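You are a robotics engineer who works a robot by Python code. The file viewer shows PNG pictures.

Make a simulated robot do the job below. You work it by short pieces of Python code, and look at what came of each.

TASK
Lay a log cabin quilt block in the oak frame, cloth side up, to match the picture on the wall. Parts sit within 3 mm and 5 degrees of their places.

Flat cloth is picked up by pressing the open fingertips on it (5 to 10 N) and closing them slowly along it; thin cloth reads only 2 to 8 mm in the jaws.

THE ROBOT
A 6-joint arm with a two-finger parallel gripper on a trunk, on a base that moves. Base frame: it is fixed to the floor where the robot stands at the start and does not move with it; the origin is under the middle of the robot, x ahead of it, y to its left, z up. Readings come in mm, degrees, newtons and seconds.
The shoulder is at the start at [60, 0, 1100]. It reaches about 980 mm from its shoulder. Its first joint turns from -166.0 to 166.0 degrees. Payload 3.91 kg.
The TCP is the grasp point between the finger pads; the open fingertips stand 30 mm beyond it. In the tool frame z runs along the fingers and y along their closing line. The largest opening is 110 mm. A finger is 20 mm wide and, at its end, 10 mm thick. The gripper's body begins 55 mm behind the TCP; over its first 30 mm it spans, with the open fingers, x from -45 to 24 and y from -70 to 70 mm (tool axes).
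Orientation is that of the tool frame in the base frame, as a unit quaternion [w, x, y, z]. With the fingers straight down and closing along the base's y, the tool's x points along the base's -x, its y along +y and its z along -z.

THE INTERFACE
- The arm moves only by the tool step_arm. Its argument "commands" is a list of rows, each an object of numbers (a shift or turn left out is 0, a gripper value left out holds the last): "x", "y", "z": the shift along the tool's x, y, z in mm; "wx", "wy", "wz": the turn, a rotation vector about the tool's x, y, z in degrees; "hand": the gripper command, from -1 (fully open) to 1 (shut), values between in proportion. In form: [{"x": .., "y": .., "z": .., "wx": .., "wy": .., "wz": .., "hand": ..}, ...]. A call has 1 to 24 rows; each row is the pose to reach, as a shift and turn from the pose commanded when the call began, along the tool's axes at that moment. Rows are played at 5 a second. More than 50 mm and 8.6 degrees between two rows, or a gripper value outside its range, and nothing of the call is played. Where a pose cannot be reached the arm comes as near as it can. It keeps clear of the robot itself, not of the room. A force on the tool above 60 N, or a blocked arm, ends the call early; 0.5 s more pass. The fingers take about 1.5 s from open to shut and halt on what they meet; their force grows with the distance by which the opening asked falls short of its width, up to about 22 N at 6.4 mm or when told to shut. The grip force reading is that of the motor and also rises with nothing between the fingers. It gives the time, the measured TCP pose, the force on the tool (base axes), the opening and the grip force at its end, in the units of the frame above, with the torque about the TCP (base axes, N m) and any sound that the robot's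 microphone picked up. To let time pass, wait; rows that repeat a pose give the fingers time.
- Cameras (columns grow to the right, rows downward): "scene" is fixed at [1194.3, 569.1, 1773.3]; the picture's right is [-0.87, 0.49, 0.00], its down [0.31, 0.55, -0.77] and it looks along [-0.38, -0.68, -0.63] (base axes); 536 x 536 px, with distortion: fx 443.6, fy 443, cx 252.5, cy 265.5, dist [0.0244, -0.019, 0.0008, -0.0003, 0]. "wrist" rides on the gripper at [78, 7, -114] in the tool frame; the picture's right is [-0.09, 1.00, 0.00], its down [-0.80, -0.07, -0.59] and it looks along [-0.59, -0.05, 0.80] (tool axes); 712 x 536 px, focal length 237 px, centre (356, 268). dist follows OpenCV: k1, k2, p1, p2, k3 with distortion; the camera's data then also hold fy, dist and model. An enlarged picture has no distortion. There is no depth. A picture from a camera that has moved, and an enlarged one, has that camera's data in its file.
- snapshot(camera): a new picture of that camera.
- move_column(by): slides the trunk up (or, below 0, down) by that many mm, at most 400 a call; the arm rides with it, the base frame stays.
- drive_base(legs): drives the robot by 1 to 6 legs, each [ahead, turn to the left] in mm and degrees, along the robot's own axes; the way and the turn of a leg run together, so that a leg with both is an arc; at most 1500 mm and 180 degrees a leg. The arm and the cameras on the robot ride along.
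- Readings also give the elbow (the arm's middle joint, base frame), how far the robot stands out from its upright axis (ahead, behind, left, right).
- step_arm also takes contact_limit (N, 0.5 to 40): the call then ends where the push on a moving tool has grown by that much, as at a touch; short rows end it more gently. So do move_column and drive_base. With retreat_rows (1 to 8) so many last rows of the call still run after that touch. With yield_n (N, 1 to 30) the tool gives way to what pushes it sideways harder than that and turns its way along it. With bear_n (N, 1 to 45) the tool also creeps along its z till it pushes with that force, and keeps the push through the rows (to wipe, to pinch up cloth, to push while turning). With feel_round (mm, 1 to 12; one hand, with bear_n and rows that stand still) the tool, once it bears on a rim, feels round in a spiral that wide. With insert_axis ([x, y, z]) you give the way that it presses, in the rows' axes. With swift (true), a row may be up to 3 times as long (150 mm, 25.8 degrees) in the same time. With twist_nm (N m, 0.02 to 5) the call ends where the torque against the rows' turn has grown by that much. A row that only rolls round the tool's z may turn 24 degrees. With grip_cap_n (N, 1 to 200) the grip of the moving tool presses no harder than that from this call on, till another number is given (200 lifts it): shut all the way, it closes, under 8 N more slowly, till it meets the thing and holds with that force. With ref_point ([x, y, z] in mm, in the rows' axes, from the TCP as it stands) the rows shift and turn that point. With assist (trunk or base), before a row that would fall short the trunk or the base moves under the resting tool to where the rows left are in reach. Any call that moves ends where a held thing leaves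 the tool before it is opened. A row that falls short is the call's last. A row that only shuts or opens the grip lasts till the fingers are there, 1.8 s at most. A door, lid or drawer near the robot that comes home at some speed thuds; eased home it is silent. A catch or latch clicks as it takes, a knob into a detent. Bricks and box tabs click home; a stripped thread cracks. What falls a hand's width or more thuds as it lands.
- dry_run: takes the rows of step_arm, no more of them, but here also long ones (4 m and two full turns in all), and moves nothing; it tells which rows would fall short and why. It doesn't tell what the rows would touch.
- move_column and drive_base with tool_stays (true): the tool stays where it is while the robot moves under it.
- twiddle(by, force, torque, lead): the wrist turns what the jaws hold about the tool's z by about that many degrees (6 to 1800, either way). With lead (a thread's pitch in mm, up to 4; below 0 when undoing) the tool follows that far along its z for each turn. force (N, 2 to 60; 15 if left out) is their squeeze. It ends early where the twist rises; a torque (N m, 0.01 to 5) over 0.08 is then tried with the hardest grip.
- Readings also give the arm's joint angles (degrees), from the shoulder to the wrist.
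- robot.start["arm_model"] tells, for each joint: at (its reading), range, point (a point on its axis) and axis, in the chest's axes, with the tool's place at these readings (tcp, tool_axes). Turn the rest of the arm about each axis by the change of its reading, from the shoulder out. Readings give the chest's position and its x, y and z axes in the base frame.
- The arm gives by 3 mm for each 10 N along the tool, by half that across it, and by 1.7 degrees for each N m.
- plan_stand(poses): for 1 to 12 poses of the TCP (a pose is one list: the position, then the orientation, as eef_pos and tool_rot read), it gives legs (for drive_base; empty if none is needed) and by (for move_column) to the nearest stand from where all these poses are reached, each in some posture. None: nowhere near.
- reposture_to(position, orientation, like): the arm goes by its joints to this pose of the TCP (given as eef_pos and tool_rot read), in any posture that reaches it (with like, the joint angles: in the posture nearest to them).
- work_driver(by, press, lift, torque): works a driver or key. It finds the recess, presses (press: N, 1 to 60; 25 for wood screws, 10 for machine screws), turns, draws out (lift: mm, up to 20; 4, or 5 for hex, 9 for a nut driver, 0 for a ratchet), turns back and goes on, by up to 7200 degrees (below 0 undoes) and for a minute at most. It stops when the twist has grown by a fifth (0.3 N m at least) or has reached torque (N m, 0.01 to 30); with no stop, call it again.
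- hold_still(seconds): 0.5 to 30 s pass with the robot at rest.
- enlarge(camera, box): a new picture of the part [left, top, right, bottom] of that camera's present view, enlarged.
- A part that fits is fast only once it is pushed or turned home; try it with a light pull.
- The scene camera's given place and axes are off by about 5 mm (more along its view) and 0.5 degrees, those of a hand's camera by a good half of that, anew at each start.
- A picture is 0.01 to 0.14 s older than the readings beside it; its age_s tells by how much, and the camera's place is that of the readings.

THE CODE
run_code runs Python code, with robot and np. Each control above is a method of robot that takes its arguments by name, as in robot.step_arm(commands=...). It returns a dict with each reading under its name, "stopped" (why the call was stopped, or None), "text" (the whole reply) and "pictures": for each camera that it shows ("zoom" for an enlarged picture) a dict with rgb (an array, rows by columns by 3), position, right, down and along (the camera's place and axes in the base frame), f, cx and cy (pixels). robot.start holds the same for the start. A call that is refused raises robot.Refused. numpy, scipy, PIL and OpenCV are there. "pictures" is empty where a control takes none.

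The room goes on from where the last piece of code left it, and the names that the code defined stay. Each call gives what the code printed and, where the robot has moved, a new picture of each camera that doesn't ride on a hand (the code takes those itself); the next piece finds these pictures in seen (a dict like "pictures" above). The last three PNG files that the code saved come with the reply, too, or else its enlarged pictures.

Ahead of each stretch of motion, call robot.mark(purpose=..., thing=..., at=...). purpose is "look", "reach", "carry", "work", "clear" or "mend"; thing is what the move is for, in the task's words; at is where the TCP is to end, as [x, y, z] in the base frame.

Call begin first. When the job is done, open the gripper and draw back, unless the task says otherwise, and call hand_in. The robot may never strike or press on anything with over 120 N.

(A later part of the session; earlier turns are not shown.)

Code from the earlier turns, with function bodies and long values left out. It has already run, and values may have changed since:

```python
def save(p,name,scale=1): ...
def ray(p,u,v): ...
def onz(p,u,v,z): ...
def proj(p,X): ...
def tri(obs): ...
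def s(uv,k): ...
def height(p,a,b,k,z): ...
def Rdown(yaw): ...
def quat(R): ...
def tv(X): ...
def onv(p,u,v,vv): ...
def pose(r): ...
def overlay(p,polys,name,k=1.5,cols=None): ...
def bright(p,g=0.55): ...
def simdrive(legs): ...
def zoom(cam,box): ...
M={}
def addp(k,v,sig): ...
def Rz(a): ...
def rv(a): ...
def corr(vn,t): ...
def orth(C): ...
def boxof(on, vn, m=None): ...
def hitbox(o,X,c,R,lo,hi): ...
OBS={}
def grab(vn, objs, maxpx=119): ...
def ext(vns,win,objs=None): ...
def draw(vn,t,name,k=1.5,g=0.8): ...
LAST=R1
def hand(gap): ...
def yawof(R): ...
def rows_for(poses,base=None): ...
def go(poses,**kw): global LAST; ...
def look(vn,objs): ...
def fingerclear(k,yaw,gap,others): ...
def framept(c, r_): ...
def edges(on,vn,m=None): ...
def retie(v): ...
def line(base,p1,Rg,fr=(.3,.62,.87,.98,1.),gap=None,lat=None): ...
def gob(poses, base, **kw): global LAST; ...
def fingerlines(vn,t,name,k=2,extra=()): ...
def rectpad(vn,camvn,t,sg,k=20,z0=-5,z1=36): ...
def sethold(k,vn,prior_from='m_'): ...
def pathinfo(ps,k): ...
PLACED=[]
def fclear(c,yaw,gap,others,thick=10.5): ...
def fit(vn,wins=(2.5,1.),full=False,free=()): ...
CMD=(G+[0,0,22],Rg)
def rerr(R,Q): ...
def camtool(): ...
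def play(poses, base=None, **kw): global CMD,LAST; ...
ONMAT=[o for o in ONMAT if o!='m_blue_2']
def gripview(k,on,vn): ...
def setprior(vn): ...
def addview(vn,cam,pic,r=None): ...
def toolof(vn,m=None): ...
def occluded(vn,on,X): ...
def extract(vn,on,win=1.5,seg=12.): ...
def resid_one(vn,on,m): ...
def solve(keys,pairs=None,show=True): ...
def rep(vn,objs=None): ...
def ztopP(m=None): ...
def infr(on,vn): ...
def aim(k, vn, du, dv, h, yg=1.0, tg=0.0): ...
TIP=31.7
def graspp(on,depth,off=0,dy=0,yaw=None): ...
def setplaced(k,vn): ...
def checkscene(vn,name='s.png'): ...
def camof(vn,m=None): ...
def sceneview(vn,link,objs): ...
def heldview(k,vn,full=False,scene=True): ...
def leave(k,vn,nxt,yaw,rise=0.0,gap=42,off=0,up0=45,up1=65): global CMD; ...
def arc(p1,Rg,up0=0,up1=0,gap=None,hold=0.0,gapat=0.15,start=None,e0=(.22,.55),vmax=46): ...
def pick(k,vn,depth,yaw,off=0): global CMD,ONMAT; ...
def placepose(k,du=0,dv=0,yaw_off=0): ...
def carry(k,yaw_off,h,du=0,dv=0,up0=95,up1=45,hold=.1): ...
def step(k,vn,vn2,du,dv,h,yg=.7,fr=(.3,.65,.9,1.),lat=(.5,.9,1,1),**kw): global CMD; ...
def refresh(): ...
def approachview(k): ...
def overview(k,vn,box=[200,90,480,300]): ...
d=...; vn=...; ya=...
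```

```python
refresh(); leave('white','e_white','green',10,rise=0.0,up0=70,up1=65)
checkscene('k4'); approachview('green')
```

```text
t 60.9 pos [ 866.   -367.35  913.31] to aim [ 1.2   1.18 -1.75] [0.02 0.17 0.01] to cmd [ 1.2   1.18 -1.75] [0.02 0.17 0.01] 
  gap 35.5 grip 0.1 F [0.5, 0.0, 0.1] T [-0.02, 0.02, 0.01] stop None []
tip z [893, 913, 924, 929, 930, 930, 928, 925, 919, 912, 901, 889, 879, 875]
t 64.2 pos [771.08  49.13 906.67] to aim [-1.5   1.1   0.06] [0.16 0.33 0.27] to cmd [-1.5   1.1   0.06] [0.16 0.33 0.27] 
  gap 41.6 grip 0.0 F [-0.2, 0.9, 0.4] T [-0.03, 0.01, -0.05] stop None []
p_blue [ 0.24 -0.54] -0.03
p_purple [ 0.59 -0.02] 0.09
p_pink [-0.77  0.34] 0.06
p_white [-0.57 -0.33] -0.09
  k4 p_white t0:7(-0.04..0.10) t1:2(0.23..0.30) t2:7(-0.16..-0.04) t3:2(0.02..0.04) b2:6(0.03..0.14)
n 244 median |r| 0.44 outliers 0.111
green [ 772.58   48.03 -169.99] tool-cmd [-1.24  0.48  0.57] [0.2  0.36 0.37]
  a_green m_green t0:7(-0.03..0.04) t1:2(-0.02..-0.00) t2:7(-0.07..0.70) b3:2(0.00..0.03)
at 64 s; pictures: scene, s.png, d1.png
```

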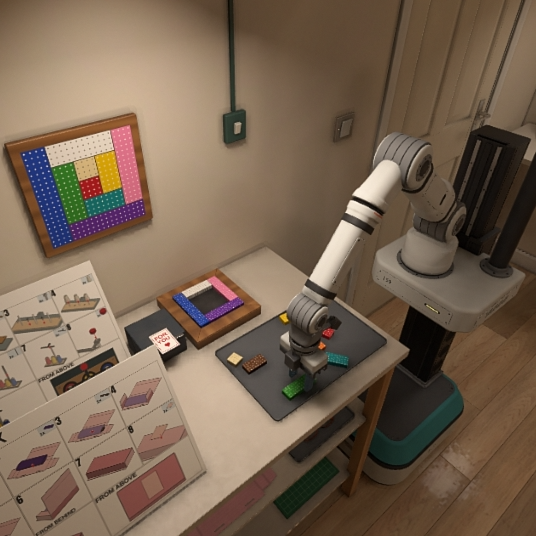

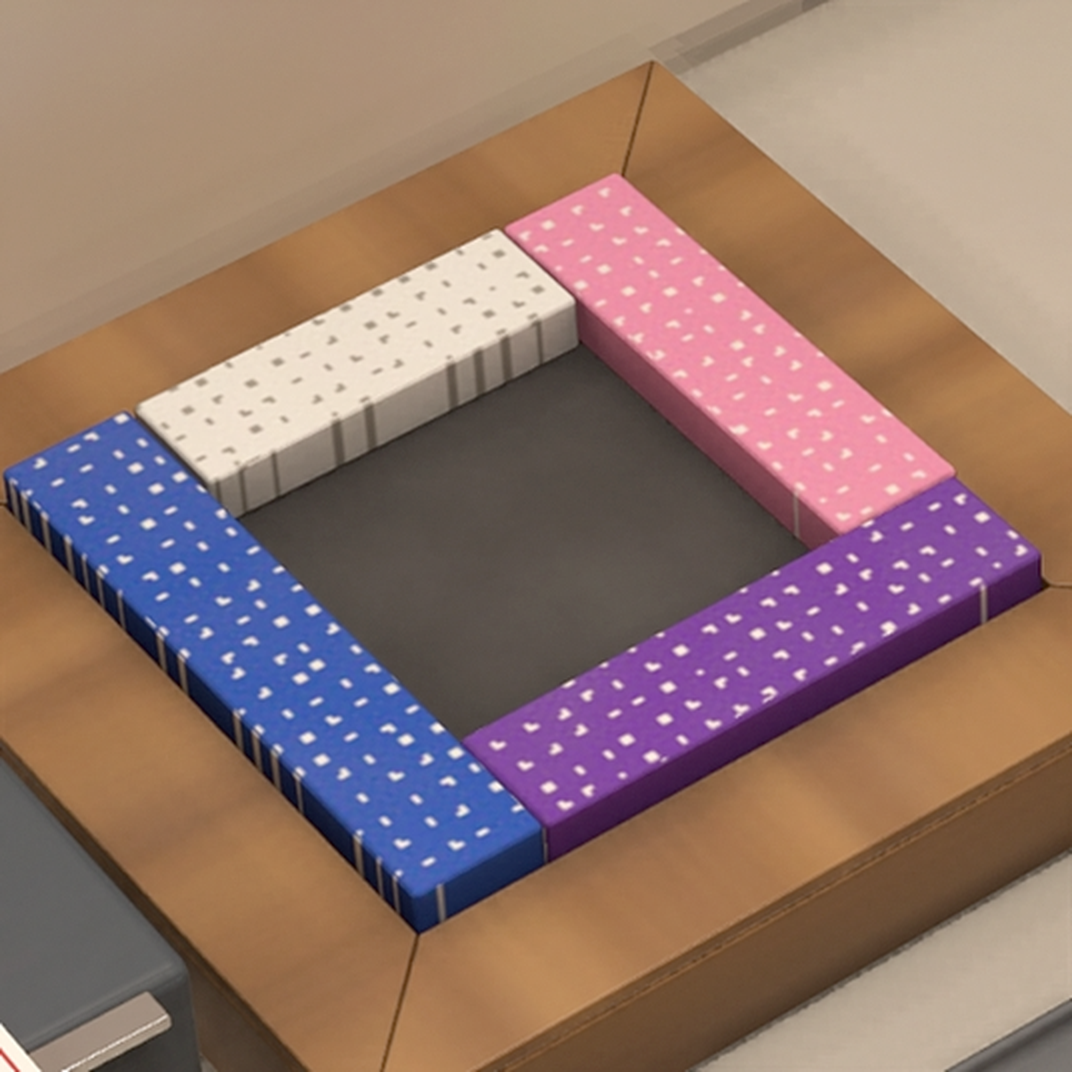

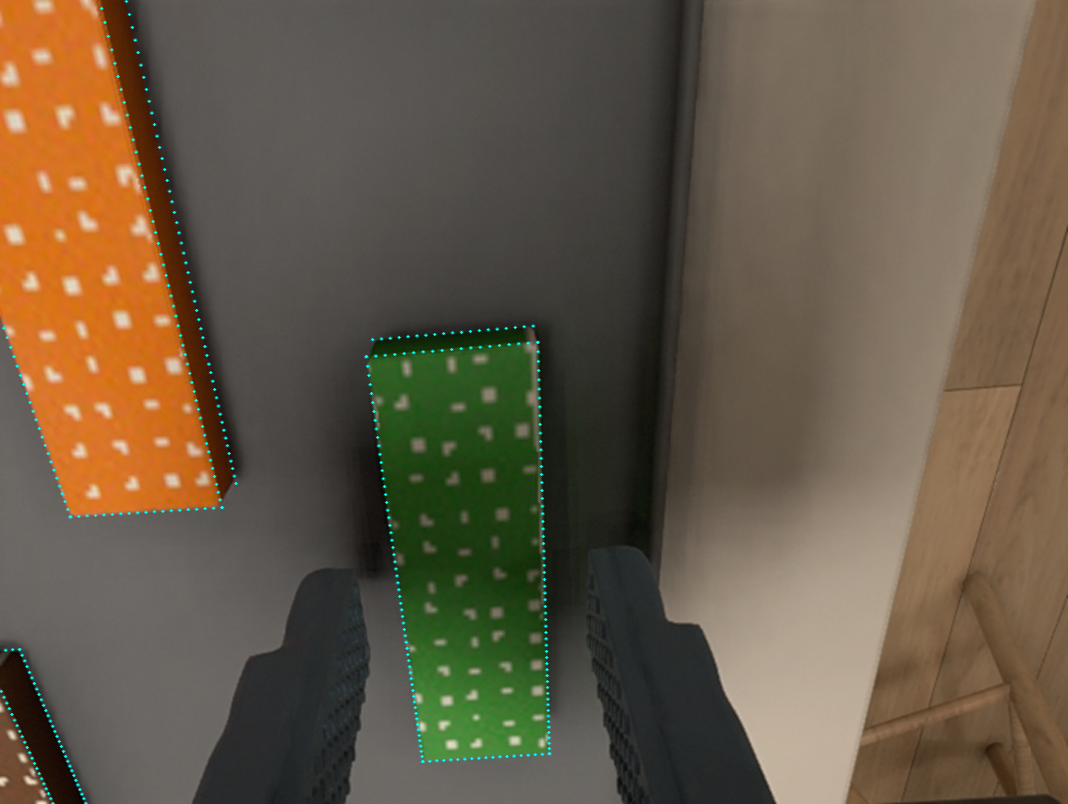

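```python
pick('green','a_green',5.7,10)
assert LAST['finger_gap']>25
refresh(); play(carry('green',-90,16,du=-.3,dv=-.15,up0=100,up1=55))
if LAST['finger_gap']>25: heldview('green','c_green',full=True); overview('green','c_green',[150,70,480,310])
```

```text
t 66.0 pos [773.26  47.17 890.23] to aim [ 0.68 -0.86 -0.93] [-0.03 -0.03 -0.18] to cmd [-0.66 -0.32 -0.36] [0.18 0.33 0.19] 
  gap 28.4 grip 21.9 F [0.4, 1.3, -0.4] T [-0.01, 0.01, -0.01] stop None []
n 53 median |r| 0.34 outliers 0.113
held [ 0.09  0.   26.17  0.    0.02] depth 5.5 sd [0.12 0.09 0.22]
[317. -96. 902.] 10 u 272.0 362.0 v -112.0 -81.0 bottom 863.0
[ 318. -108.  938.] 7 u 273.0 364.0 v -125.0 -91.0 bottom 900.0
[ 327. -173.  962.] -9 u 280.0 375.0 v -202.0 -144.0 bottom 924.0
[ 336. -238.  969.] -25 u 291.0 382.0 v -276.0 -200.0 bottom 931.0
[ 345. -303.  971.] -41 u 305.0 385.0 v -348.0 -259.0 bottom 932.0
[ 354. -368.  967.] -57 u 322.0 385.0 v -416.0 -321.0 bottom 928.0
[ 363. -434.  954.] -73 u 342.0 383.0 v -480.0 -387.0 bottom 916.0
[ 366. -461.  936.] -80 u 351.0 382.0 v -506.0 -415.0 bottom 898.0
t 70.1 pos [ 883.34 -303.96  933.27] to aim [0.1  0.16 0.78] [ 0.04 -0.05 -0.18] to cmd [0.1  0.16 0.78] [ 0.04 -0.05 -0.18] 
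  gap 28.4 grip 22.0 F [-0.6, 0.1, 0.1] T [0.03, 0.01, -0.02] stop None []
n 3180 median |r| 0.21 outliers 0.016
green in frame (array([-0.29,  0.32, 16.99]), -0.07, array([-0.19,  0.04])) hold [ 0.44 -0.06 25.68 -0.1  -0.  ]
  c_green fr i0:6(-0.02..0.10)
  c_green h_green t0:3(-0.03..-0.00) t1:2(-0.02..-0.01) t2:2(-0.01..-0.00) b3:2(-0.04..-0.04)
  c_green p_blue t2:7(-0.01..0.02) b3:2(0.00..0.03)
  c_green p_purple t0:10(-0.13..0.18) t1:2(-0.32..-0.27) t3:2(-0.07..-0.04) b2:2(-0.29..0.08)
  c_green p_pink t0:9(-0.03..0.00) t2:8(-0.23..-0.17) b2:6(-0.02..0.04)
  c_green p_white t3:1(-0.00..-0.00)
  sc_green h_green t0:2(0.03..0.05) t2:2(-0.06..0.11) t3:2(-0.10..-0.02) b2:2(-0.05..-0.03) b3:2(0.08..0.15)
[('p_blue', [0.18, -0.52], -0.06), ('p_purple', [0.65, 0.25], 0.14), ('p_pink', [-0.89, 0.35], -0.04), ('p_white', [-0.74, -0.34], -0.11)]
at 70 s; pictures: scene, d1.png, s.png
```

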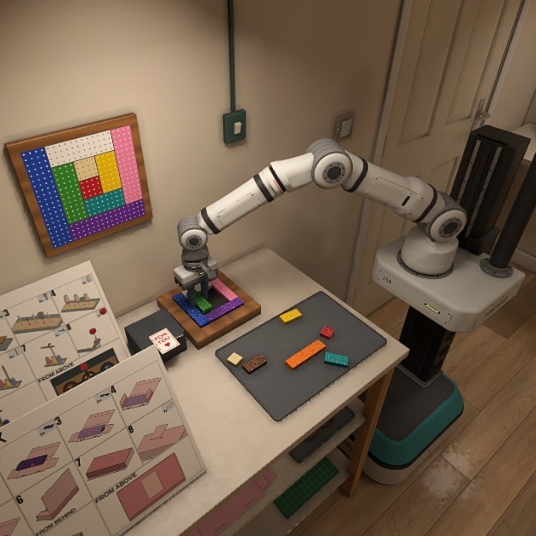

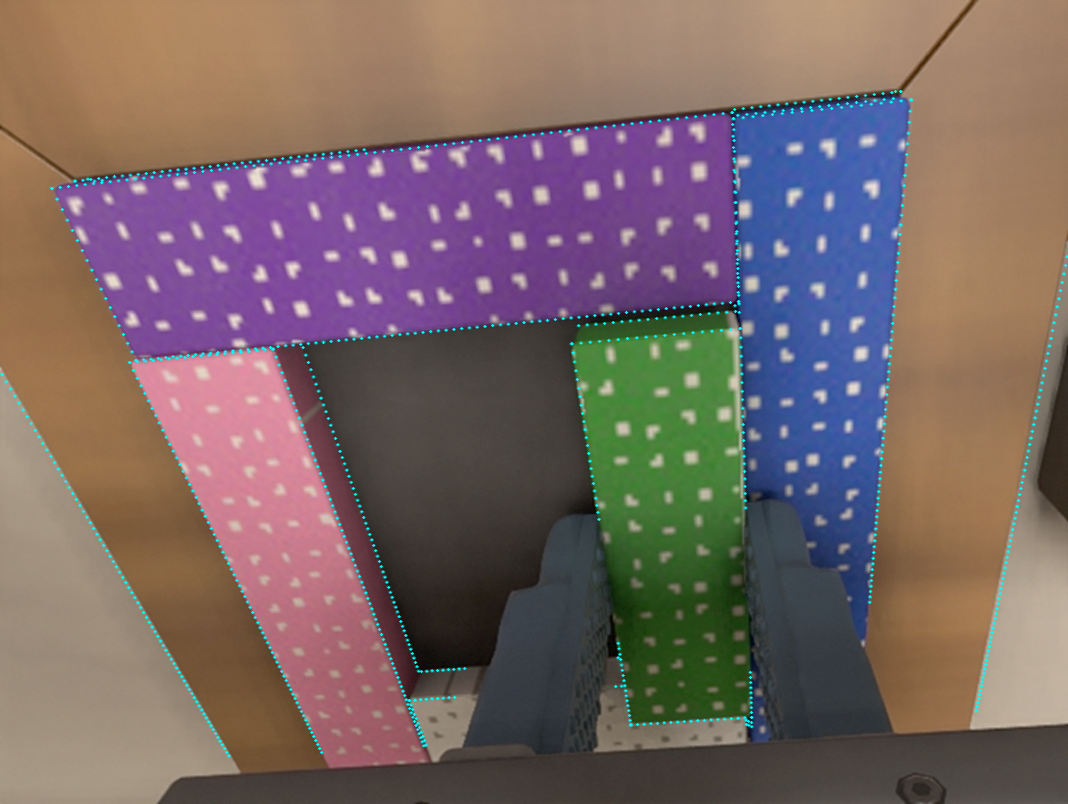

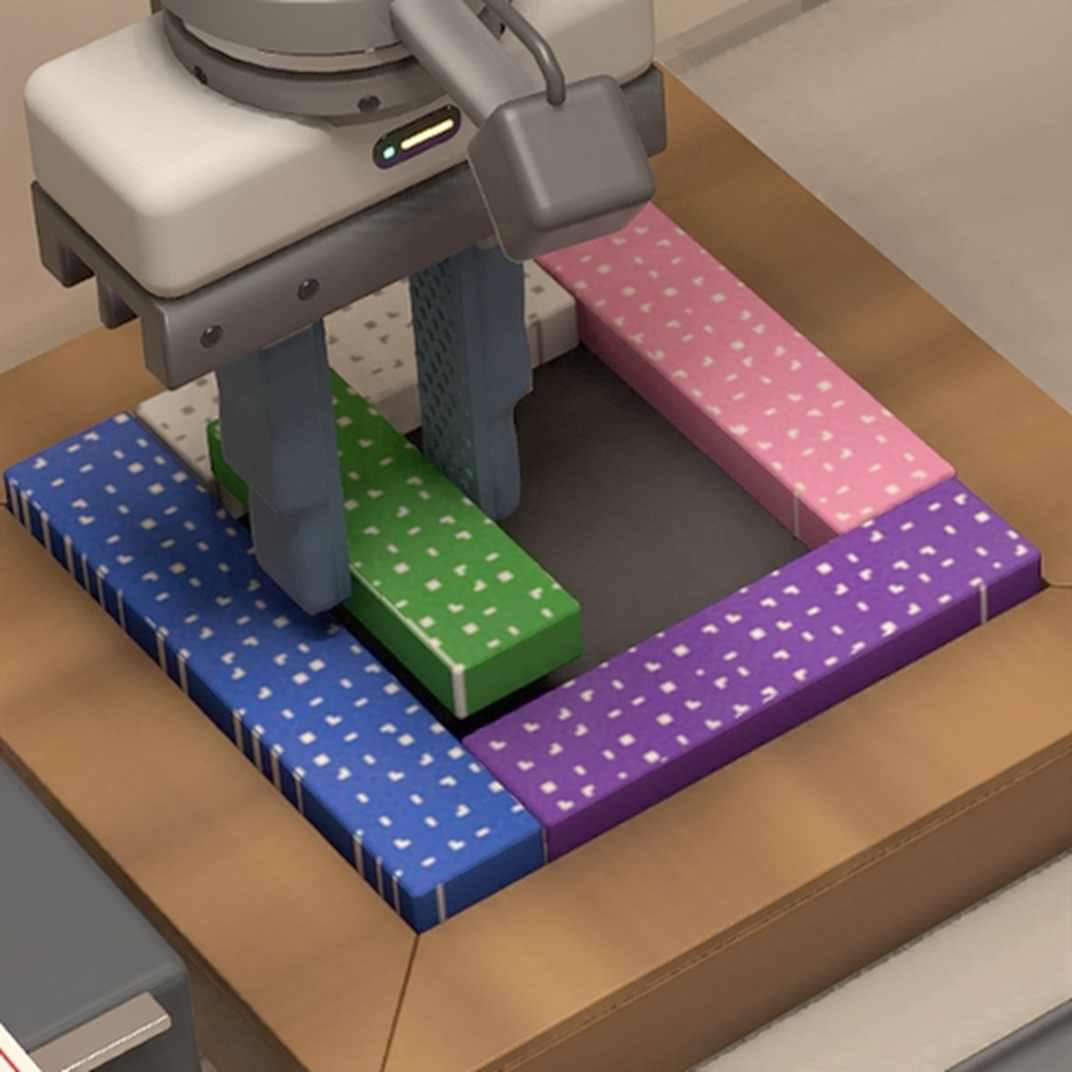

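```python
def insert(k,vn,vn2,entry,final,clear=0.9,yg=.6):
    global CMD
    base=toolof(vn); h0=infr('h_'+k,vn)[0][2]; hf=TIP-M['h_'+k][2]+0.2+clear; ps=[]
    seq=[(h0-(h0-13.6)*.5,None),(13.6,0),(11.8,0),(10.,.45),((10+hf)/2,.85),(hf+.3,1),(hf,1)]
    d0=infr('h_'+k,vn)[0][:2]
    for h,l in seq:
        q=(d0+.75*(np.array(entry)-d0)) if l is None else np.array(entry)+l*(np.array(final)-np.array(entry))
        P,R=aim(k,vn,q[0],q[1],h,yg=yg); ps.append((P,R,None))
    play(ps,base,contact_limit=3); heldview(k,vn2); CMD=toolof(vn2)
    p,R=CMD; print('tips above the tops',[round(float((p+R@[0,y,TIP])[2]-ztopP()),2) for y in (-20,20)])
insert('green','c_green','e_green',(-0.05,-0.05),(0.5,0.0))
overview('green','e_green',[280,130,480,300])
```

```text
t 71.8 pos [ 884.36 -302.76  922.76] to aim [ 0.26  1.39 -0.26] [-0.03  0.04 -0.05] to cmd [0.32 1.54 0.13] [-0.01 -0.15 -0.21] 
  gap 28.4 grip 21.9 F [0.6, -1.9, 0.8] T [-0.04, 0.0, -0.01] stop None []
n 284 median |r| 0.23 outliers 0.007
green in frame (array([0.24, 0.62, 7.74]), -0.02, array([-0.22,  0.19])) hold [ 0.44 -0.07 25.69 -0.1  -0.03]
tips above the tops [1.65, 1.81]
  e_green fr i0:2(-0.02..0.03)
  e_green h_green t0:3(-0.02..-0.01) t1:2(-0.02..0.00) t2:2(-0.01..-0.00)
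  e_green p_blue t2:7(-0.03..0.06) b3:2(0.04..0.07)
  e_green p_purple t0:7(-0.32..0.07) t1:2(-0.23..-0.16) t3:2(-0.11..-0.08)
  e_green p_pink t0:8(-0.01..0.01) t2:8(-0.26..-0.19) b2:6(-0.05..0.06)
  se_green h_green t0:2(0.03..0.05) t2:2(-0.21..0.07) t3:2(-0.16..-0.10)
[('p_blue', [0.19, -0.55], -0.02), ('p_purple', [0.65, 0.25], 0.12), ('p_pink', [-0.88, 0.35], -0.02), ('p_white', [-0.74, -0.34], -0.11)]
at 72 s; pictures: scene, d1.png, s.png
```

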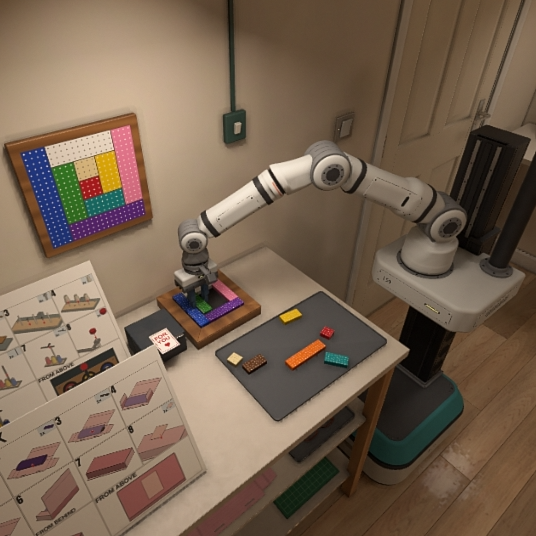

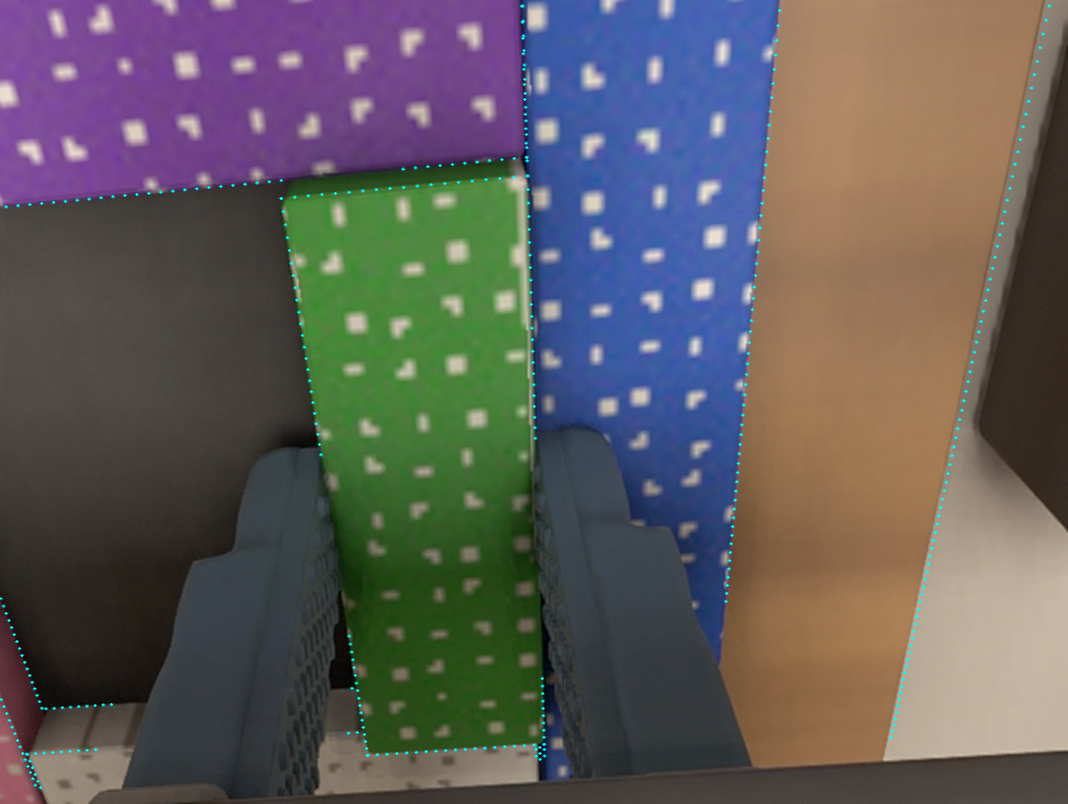

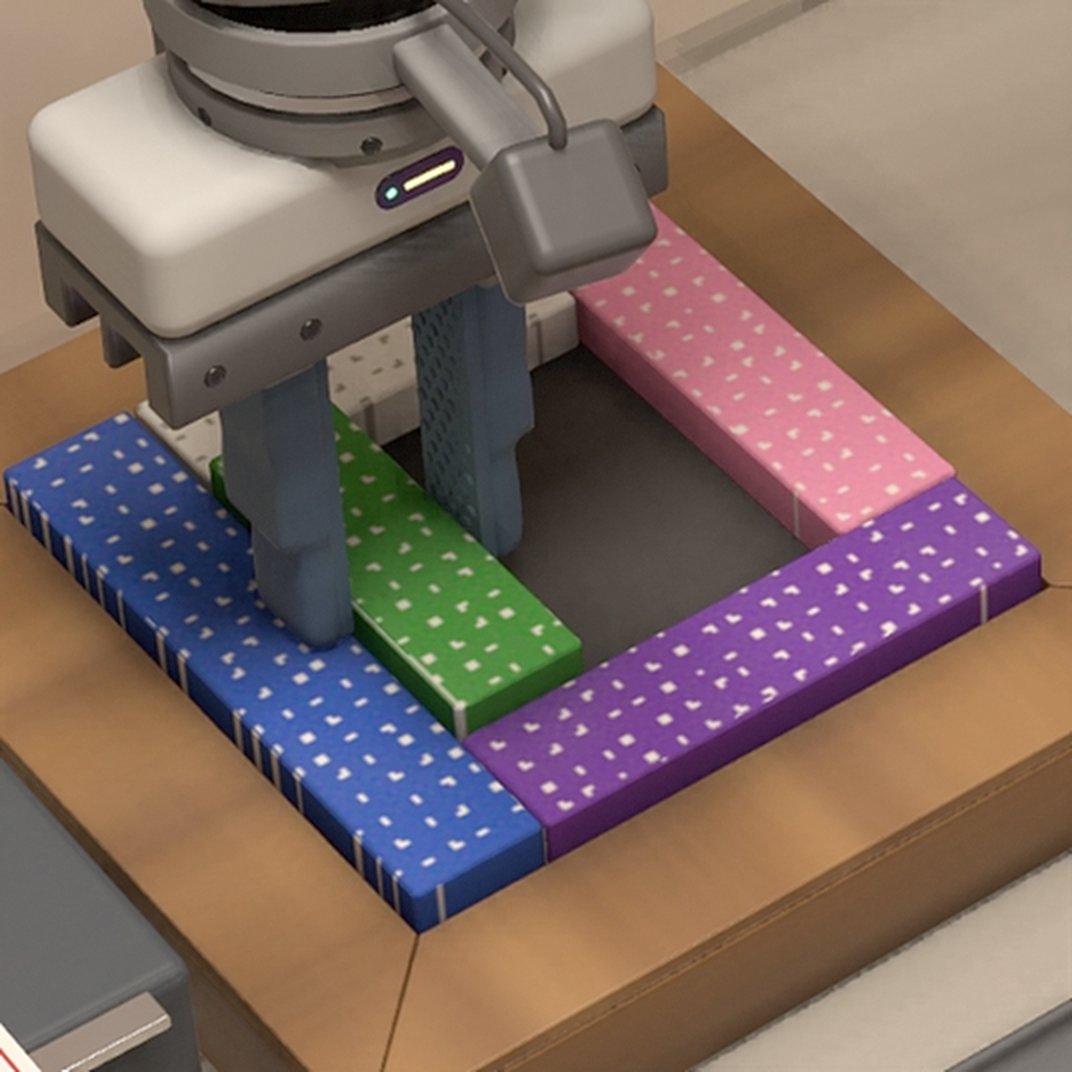

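```python
def release(k,vn,dz=0.):
    refresh(); setplaced(k,vn); p,R=CMD
    robot.mark(purpose='clear',thing=k+' piece',at=[float(x) for x in p+[0,0,12]])
    play(([(p+[0,0,dz],R,None)] if dz else [])+[(p+[0,0,dz],R,36)])
    v2='r_'+k; look(v2,['fr']+PLACED); sceneview('s'+v2,v2,['fr']+PLACED); ext([v2],2.,['fr']+PLACED[:-1]); solve(['v_'+v2],[q for q in OBS if q[0]==v2],show=False)
    for win in (1.5,.8):
        ext([v2,'s'+v2],win); solve(['v_'+v2,'v_s'+v2]+PLACED,[q for q in OBS if q[0] in (v2,'s'+v2)],show=win<1)
    rep(v2,PLACED[-1:]); rep('s'+v2,PLACED[-1:])
    print([(on,infr(on,v2)[0][:2].round(2).tolist(),infr(on,v2)[1]) for on in PLACED])
    draw(v2,zoom('wrist',[260,130,460,300]),'d1.png',g=.7); save(bright(zoom('scene',[172,264,246,338]),.7),'s.png',2)
def goto(nxt,yaw,gap=42,up0=65,up1=65):
    G,Rg=graspp('m_'+nxt,6,yaw=yaw); print(fclear(G,yawof(Rg),gap,[o for o in ONMAT if o!='m_'+nxt]))
    robot.mark(purpose='reach',thing=nxt+' piece',at=[float(x) for x in G])
    ps=arc(G+[0,0,16],Rg,up0=up0,up1=up1,gap=gap,hold=.1,gapat=.25,start=CMD)
    print('tip z',[round(float(q[0][2]-TIP)) for q in ps]); play(ps)
release('green','e_green')
```

```text
t 72.6 pos [ 885.61 -303.04  922.89] to aim [ 1.9   0.48 -0.76] [-0.01  0.13  0.11] to cmd [ 1.9   0.48 -0.76] [-0.01  0.13  0.11] 
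  gap 35.9 grip 0.0 F [0.4, 0.6, 0.5] T [0.03, -0.01, -0.02] stop None []
n 169 median |r| 0.27 outliers 0.018
  r_green p_green t0:7(-0.06..0.02) t1:2(-0.04..0.02) t2:7(-0.36..0.07)
  sr_green p_green t0:6(-0.08..0.06) t2:2(0.08..0.35) t3:2(-0.52..-0.47)
[('p_blue', [0.13, -0.62], 0.1), ('p_purple', [0.66, 0.16], 0.09), ('p_pink', [-0.73, 0.34], 0.07), ('p_white', [-0.74, -0.8], -0.41), ('p_green', [0.33, 0.38], -0.33)]
at 73 s; pictures: scene, d1.png, s.png
```

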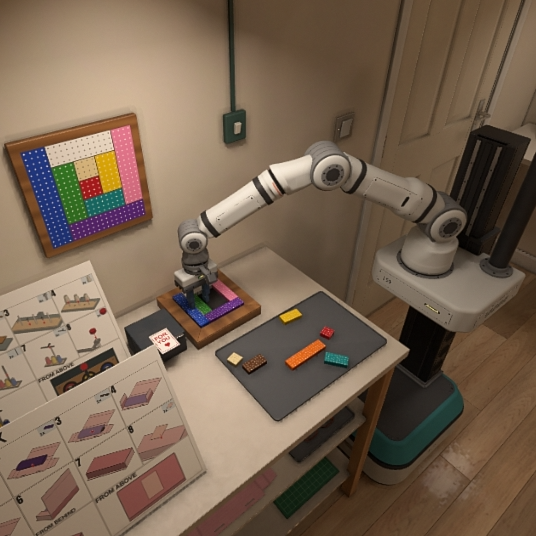

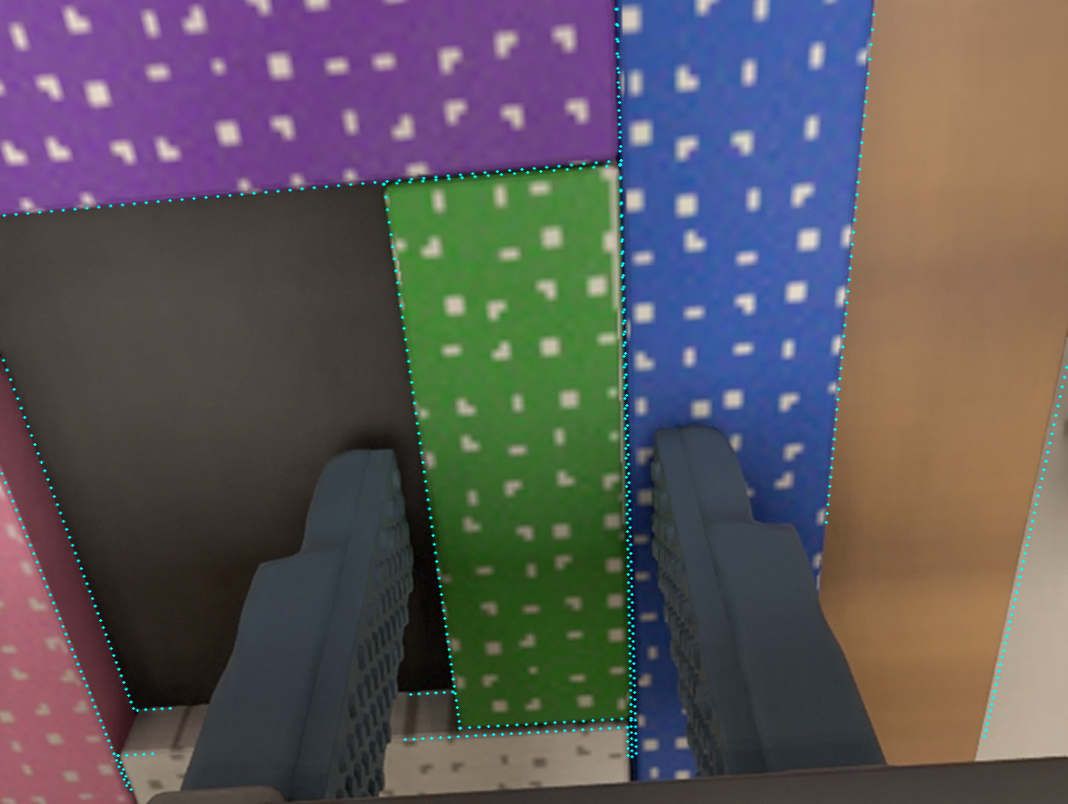

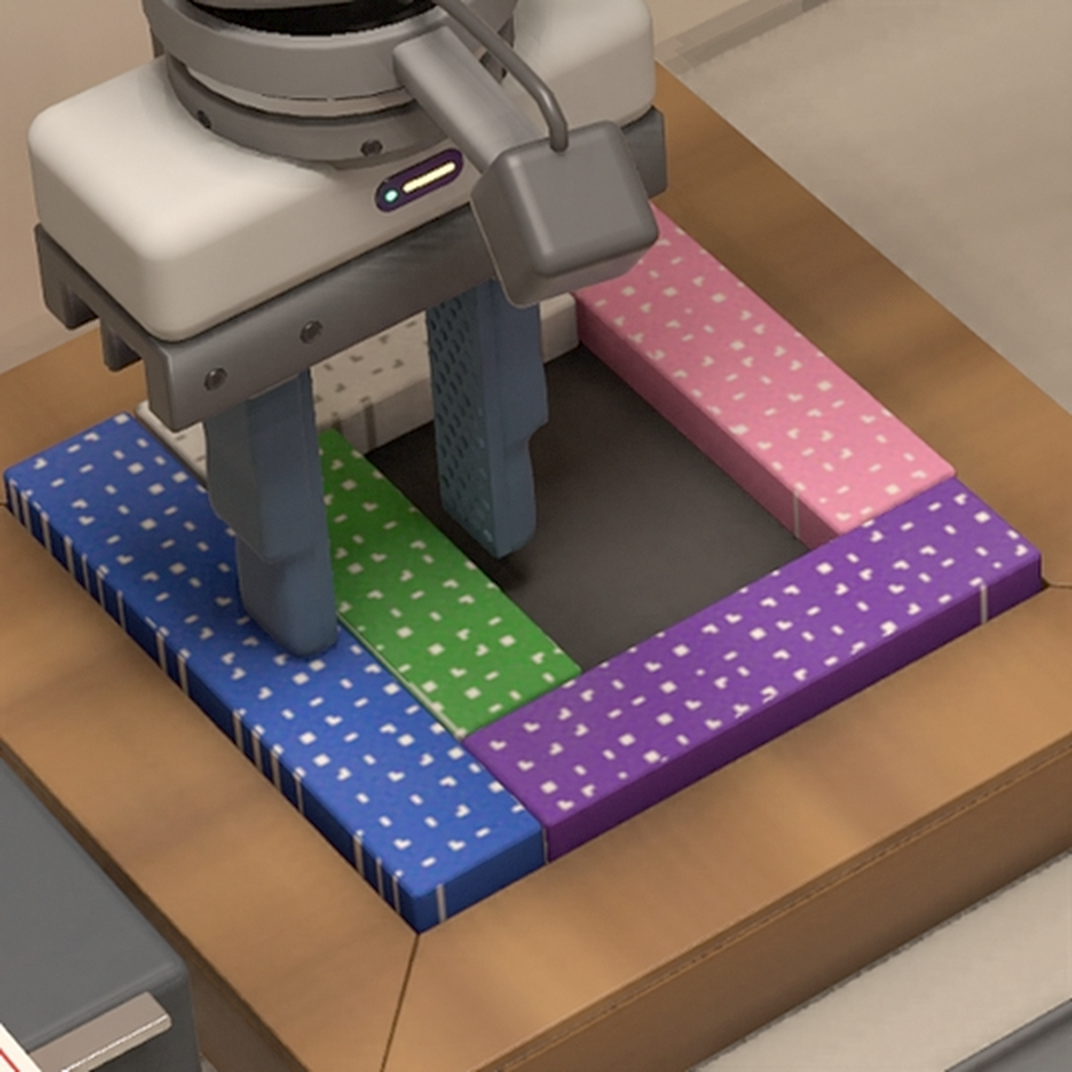

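```python
goto('teal',-45); refresh(); checkscene('k5'); approachview('teal')
```

```text
[(21.8, 'm_orange'), (40.0, 'm_red')]
tip z [902, 921, 930, 933, 933, 931, 927, 922, 914, 902, 890, 879, 875]
t 75.7 pos [643.39  27.1  906.85] to aim [-1.11 -0.22  0.41] [-0.32 -0.14  0.22] to cmd [-1.11 -0.22  0.41] [-0.32 -0.14  0.22] 
  gap 41.6 grip 0.1 F [-0.1, -0.1, 0.5] T [0.01, 0.0, -0.03] stop None []
p_blue [ 0.2  -0.51] -0.02
p_purple [0.56 0.02] 0.08
p_pink [-0.77  0.36] 0.06
p_white [-0.57 -0.29] -0.15
p_green [0.34 0.  ] -0.23
  k5 p_green t0:7(-0.06..0.04) t1:2(-0.63..-0.58) t2:7(-0.80..0.29) t3:2(-0.77..-0.74)
n 224 median |r| 0.36 outliers 0.004
teal [644.5   27.33 135.99] tool-cmd [-1.54 -0.16  0.1 ] [-0.29  0.02  0.2 ]
  a_teal m_teal t0:5(-0.07..0.08) t1:2(-0.00..-0.00) t2:5(-0.08..0.06) t3:2(-0.25..-0.19) b3:2(-0.10..-0.09)
at 76 s; pictures: scene, s.png, d1.png
```

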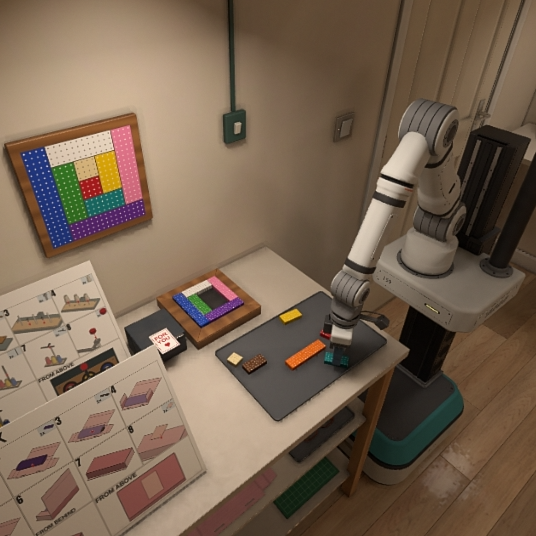

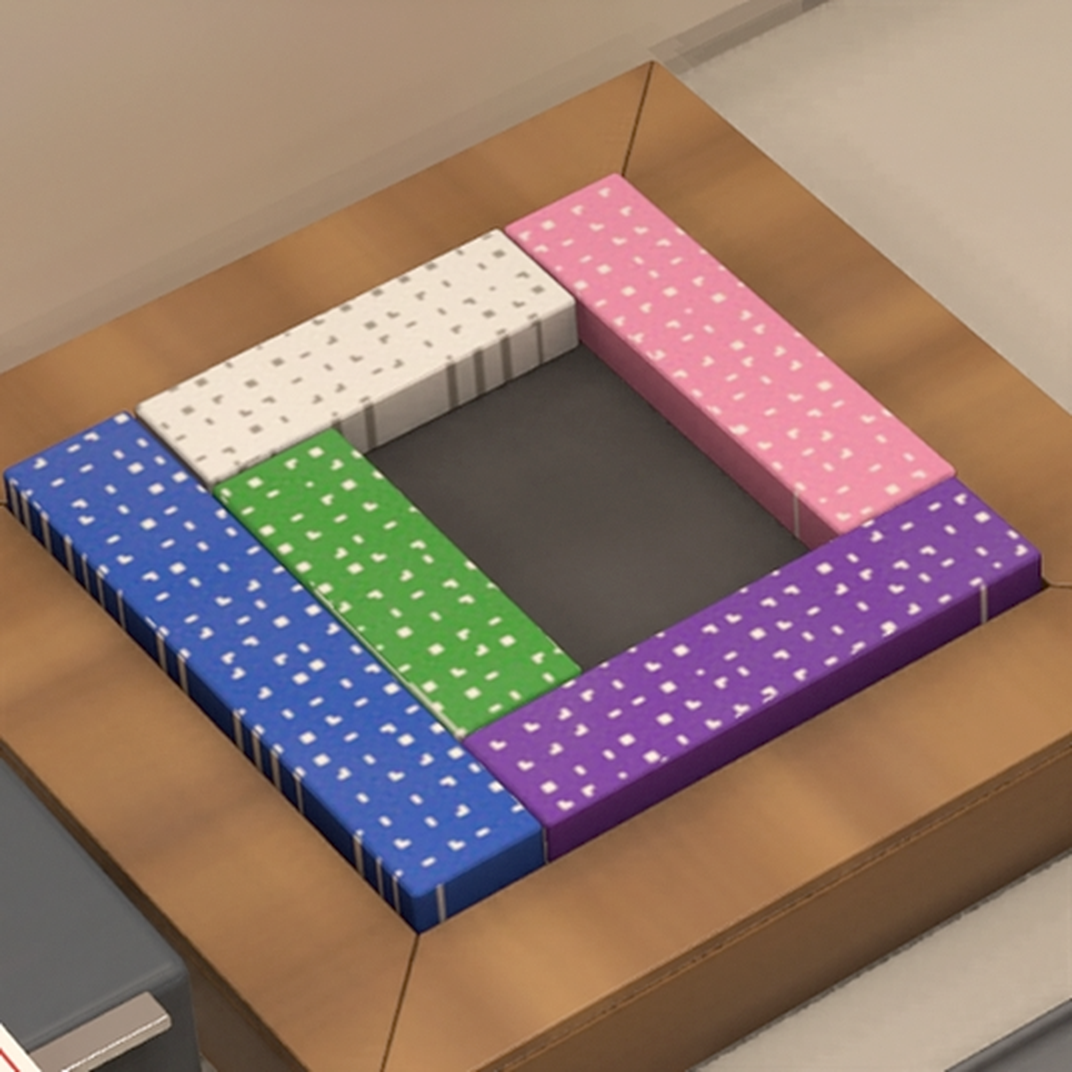

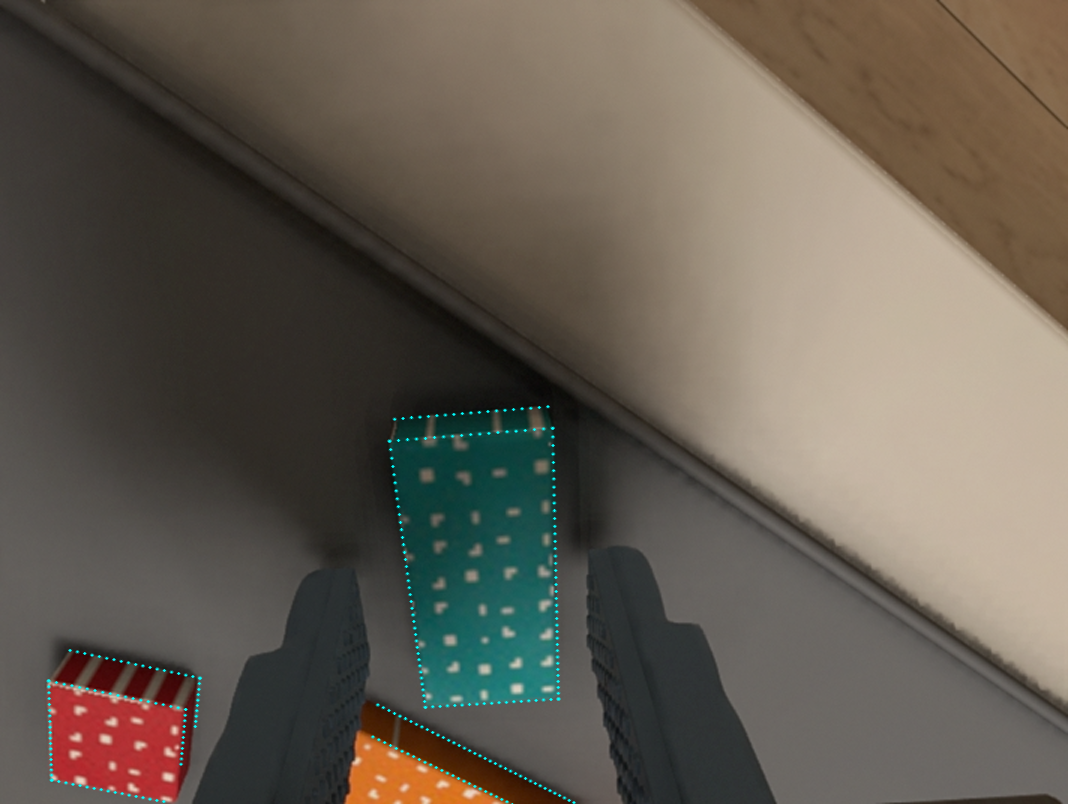

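```python
pick('teal','a_teal',5.4,-45)
assert LAST['finger_gap']>25
refresh(); play(carry('teal',0,16,du=-.1,dv=-.3,up0=100,up1=55))
if LAST['finger_gap']>25: heldview('teal','c_teal',full=True); overview('teal','c_teal',[200,90,480,310])
```

```text
t 77.4 pos [644.58  27.76 890.51] to aim [ 0.09  0.44 -0.78] [ 0.52  0.17 -0.24] to cmd [-1.46  0.21 -0.68] [ 0.22  0.2  -0.03] 
  gap 28.2 grip 22.5 F [0.2, -0.6, 0.3] T [0.02, -0.03, -0.02] stop None []
n 8 median |r| 0.94 outliers 0.25
held [-0.08  0.   26.75  0.   -0.45] depth 5.0 sd [0.2  0.36 0.39]
[187. -94. 902.] -44 u 158.0 217.0 v -127.0 -61.0 bottom 862.0
[ 191. -103.  937.] -43 u 161.0 221.0 v -136.0 -70.0 bottom 898.0
[ 216. -167.  963.] -32 u 184.0 249.0 v -198.0 -136.0 bottom 924.0
[ 244. -236.  970.] -22 u 210.0 277.0 v -264.0 -207.0 bottom 931.0
[ 271. -304.  970.] -10 u 238.0 304.0 v -329.0 -280.0 bottom 931.0
[ 298. -373.  963.] 1 u 266.0 330.0 v -392.0 -353.0 bottom 924.0
[ 319. -424.  945.] 9 u 289.0 349.0 v -440.0 -409.0 bottom 906.0
[ 322. -432.  933.] 10 u 292.0 352.0 v -447.0 -416.0 bottom 894.0
t 81.1 pos [ 835.18 -282.58  933.67] to aim [ 1.05 -0.17  0.71] [ 0.11 -0.06  0.11] to cmd [ 1.05 -0.17  0.71] [ 0.11 -0.06  0.11] 
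  gap 28.2 grip 22.7 F [-1.5, -0.4, 0.5] T [-0.03, -0.04, 0.01] stop None []
n 3433 median |r| 0.21 outliers 0.016
teal in frame (array([ 0.4 , -1.19, 17.46]), 0.27, array([-0.19, -0.09])) hold [ 0.39 -0.06 26.15 -0.13 -0.56]
  c_teal fr i1:2(-0.41..-0.40)
  c_teal h_teal t0:1(-0.10..-0.10) t1:2(-0.03..-0.01) t2:1(-0.06..-0.06) t3:2(-0.21..0.02) b3:2(-0.03..0.01)
  c_teal p_blue t0:2(-0.24..-0.20)
  c_teal p_purple t2:7(-0.02..0.04) b3:2(-0.01..0.01)
  c_teal p_pink t1:2(-0.00..0.01) t2:10(-0.03..0.03) t3:2(-0.01..0.00)
  c_teal p_white t0:7(-0.04..0.25) t1:2(-0.02..0.01) t2:7(-0.25..-0.04) b2:3(-0.02..0.08)
  c_teal p_green t0:1(-0.18..-0.18) t1:2(-0.00..0.03) t2:2(-0.06..-0.06) b0:1(-0.03..-0.03)
  sc_teal h_teal t0:1(-0.02..-0.02) t1:2(-0.11..-0.02) t2:1(-0.16..-0.16) b1:2(0.01..0.06) b2:1(-0.00..-0.00)
[('p_blue', [0.22, -0.52], -0.01), ('p_purple', [0.58, -0.1], 0.03), ('p_pink', [-0.77, 0.29], -0.03), ('p_white', [-0.52, -0.31], -0.06), ('p_green', [0.4, 0.17], -0.37)]
at 81 s; pictures: scene, d1.png, s.png
```

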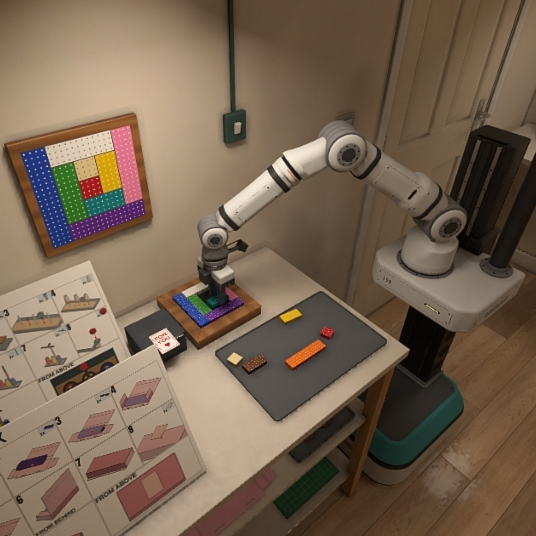

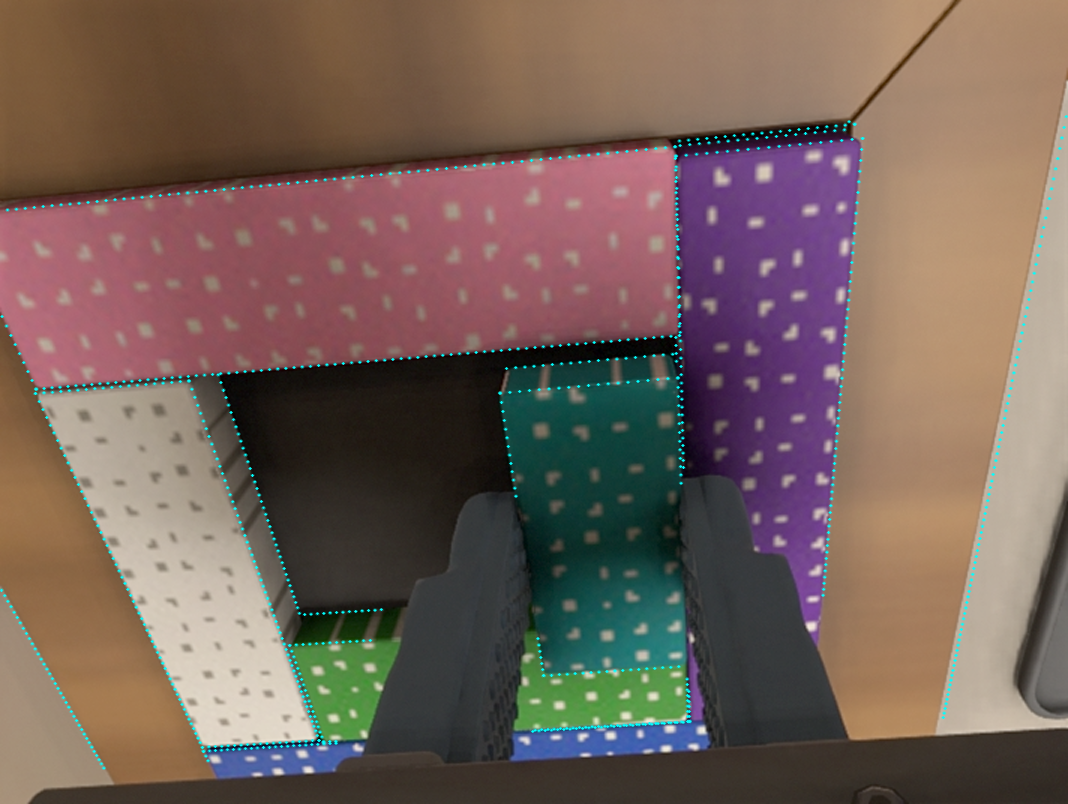

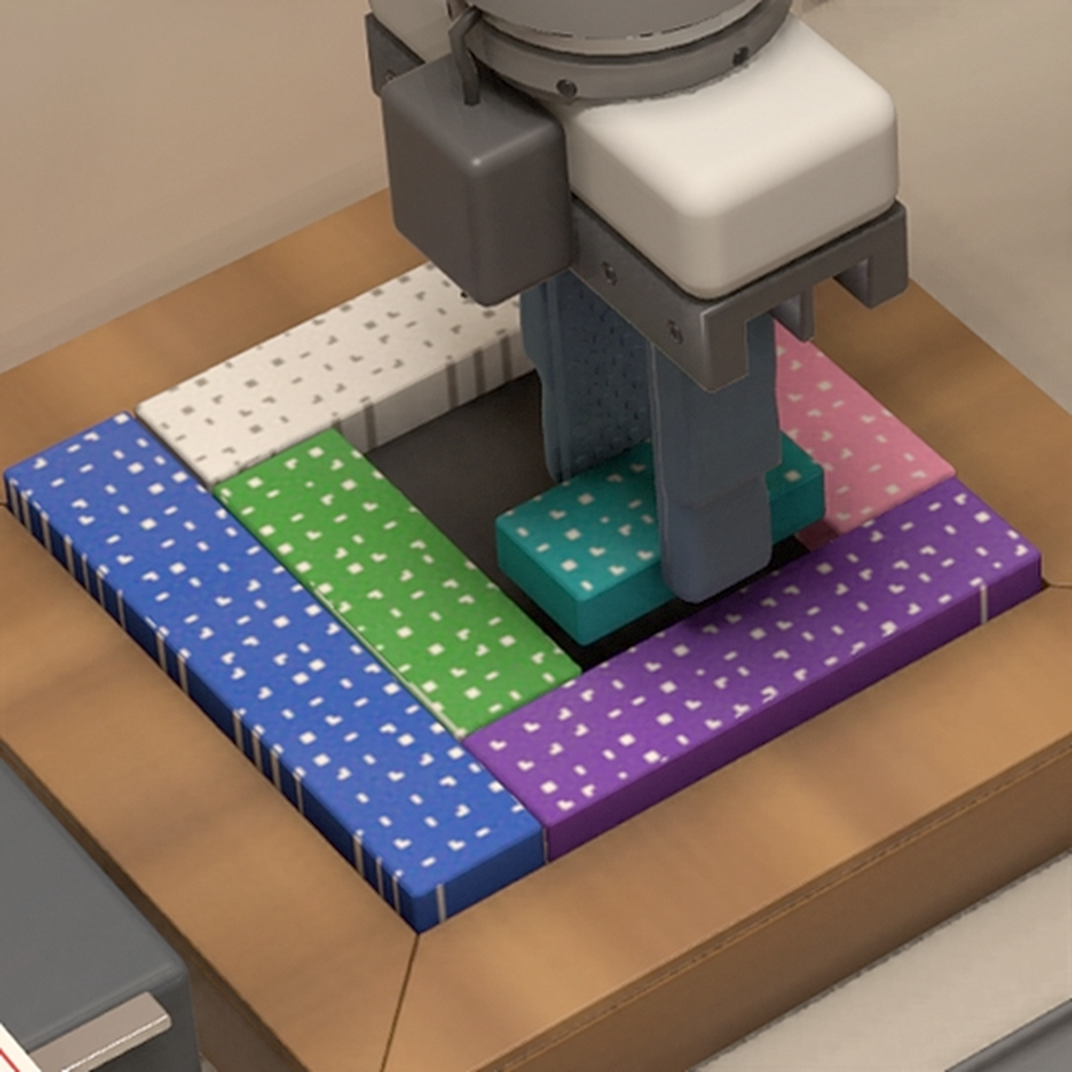

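```python
insert('teal','c_teal','e_teal',(-0.1,-0.45),(-0.1,0.45),clear=0.6)
overview('teal','e_teal',[280,130,480,300])
```

```text
t 83.2 pos [ 835.44 -280.79  923.41] to aim [1.07 0.72 0.87] [ 0.01 -0.02  0.14] to cmd [0. 0. 0.] [0. 0. 0.] 
  gap 28.2 grip 22.3 F [-1.0, -0.4, 1.1] T [0.03, 0.04, 0.0] stop stopped in row 7: the force on the tool changed by as much as was asked; the commanded pose now lies on the row's line, as far along as the tool got []
n 319 median |r| 0.24 outliers 0.022
teal in frame (array([0.08, 0.29, 6.86]), 0.29, array([-0.17, -0.12])) hold [ 0.4  -0.04 26.12 -0.22 -0.56]
tips above the tops [1.23, 1.32]
  e_teal fr i1:2(-0.42..-0.40)
  e_teal h_teal t0:1(-0.09..-0.09) t1:2(-0.05..0.00) t2:1(-0.06..-0.06) t3:2(-0.21..-0.01)
  e_teal p_purple t2:6(-0.03..0.04) b3:2(-0.01..0.01)
  e_teal p_pink t1:2(0.01..0.02) t2:10(-0.04..0.02) t3:2(-0.01..-0.00)
  e_teal p_white t0:6(-0.04..0.02) t2:6(-0.26..-0.11) b2:3(-0.02..0.06)
  e_teal p_green t0:1(-0.10..-0.10) t1:1(0.01..0.01) b0:1(0.05..0.05)
  se_teal h_teal t0:1(0.06..0.06) t1:2(-0.04..-0.02) t2:1(-0.38..-0.38)
[('p_blue', [0.19, -0.53], -0.02), ('p_purple', [0.58, -0.09], 0.03), ('p_pink', [-0.76, 0.3], -0.03), ('p_white', [-0.52, -0.31], -0.1), ('p_green', [0.44, 0.17], -0.29)]
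at 83 s; pictures: scene, d1.png, s.png
```

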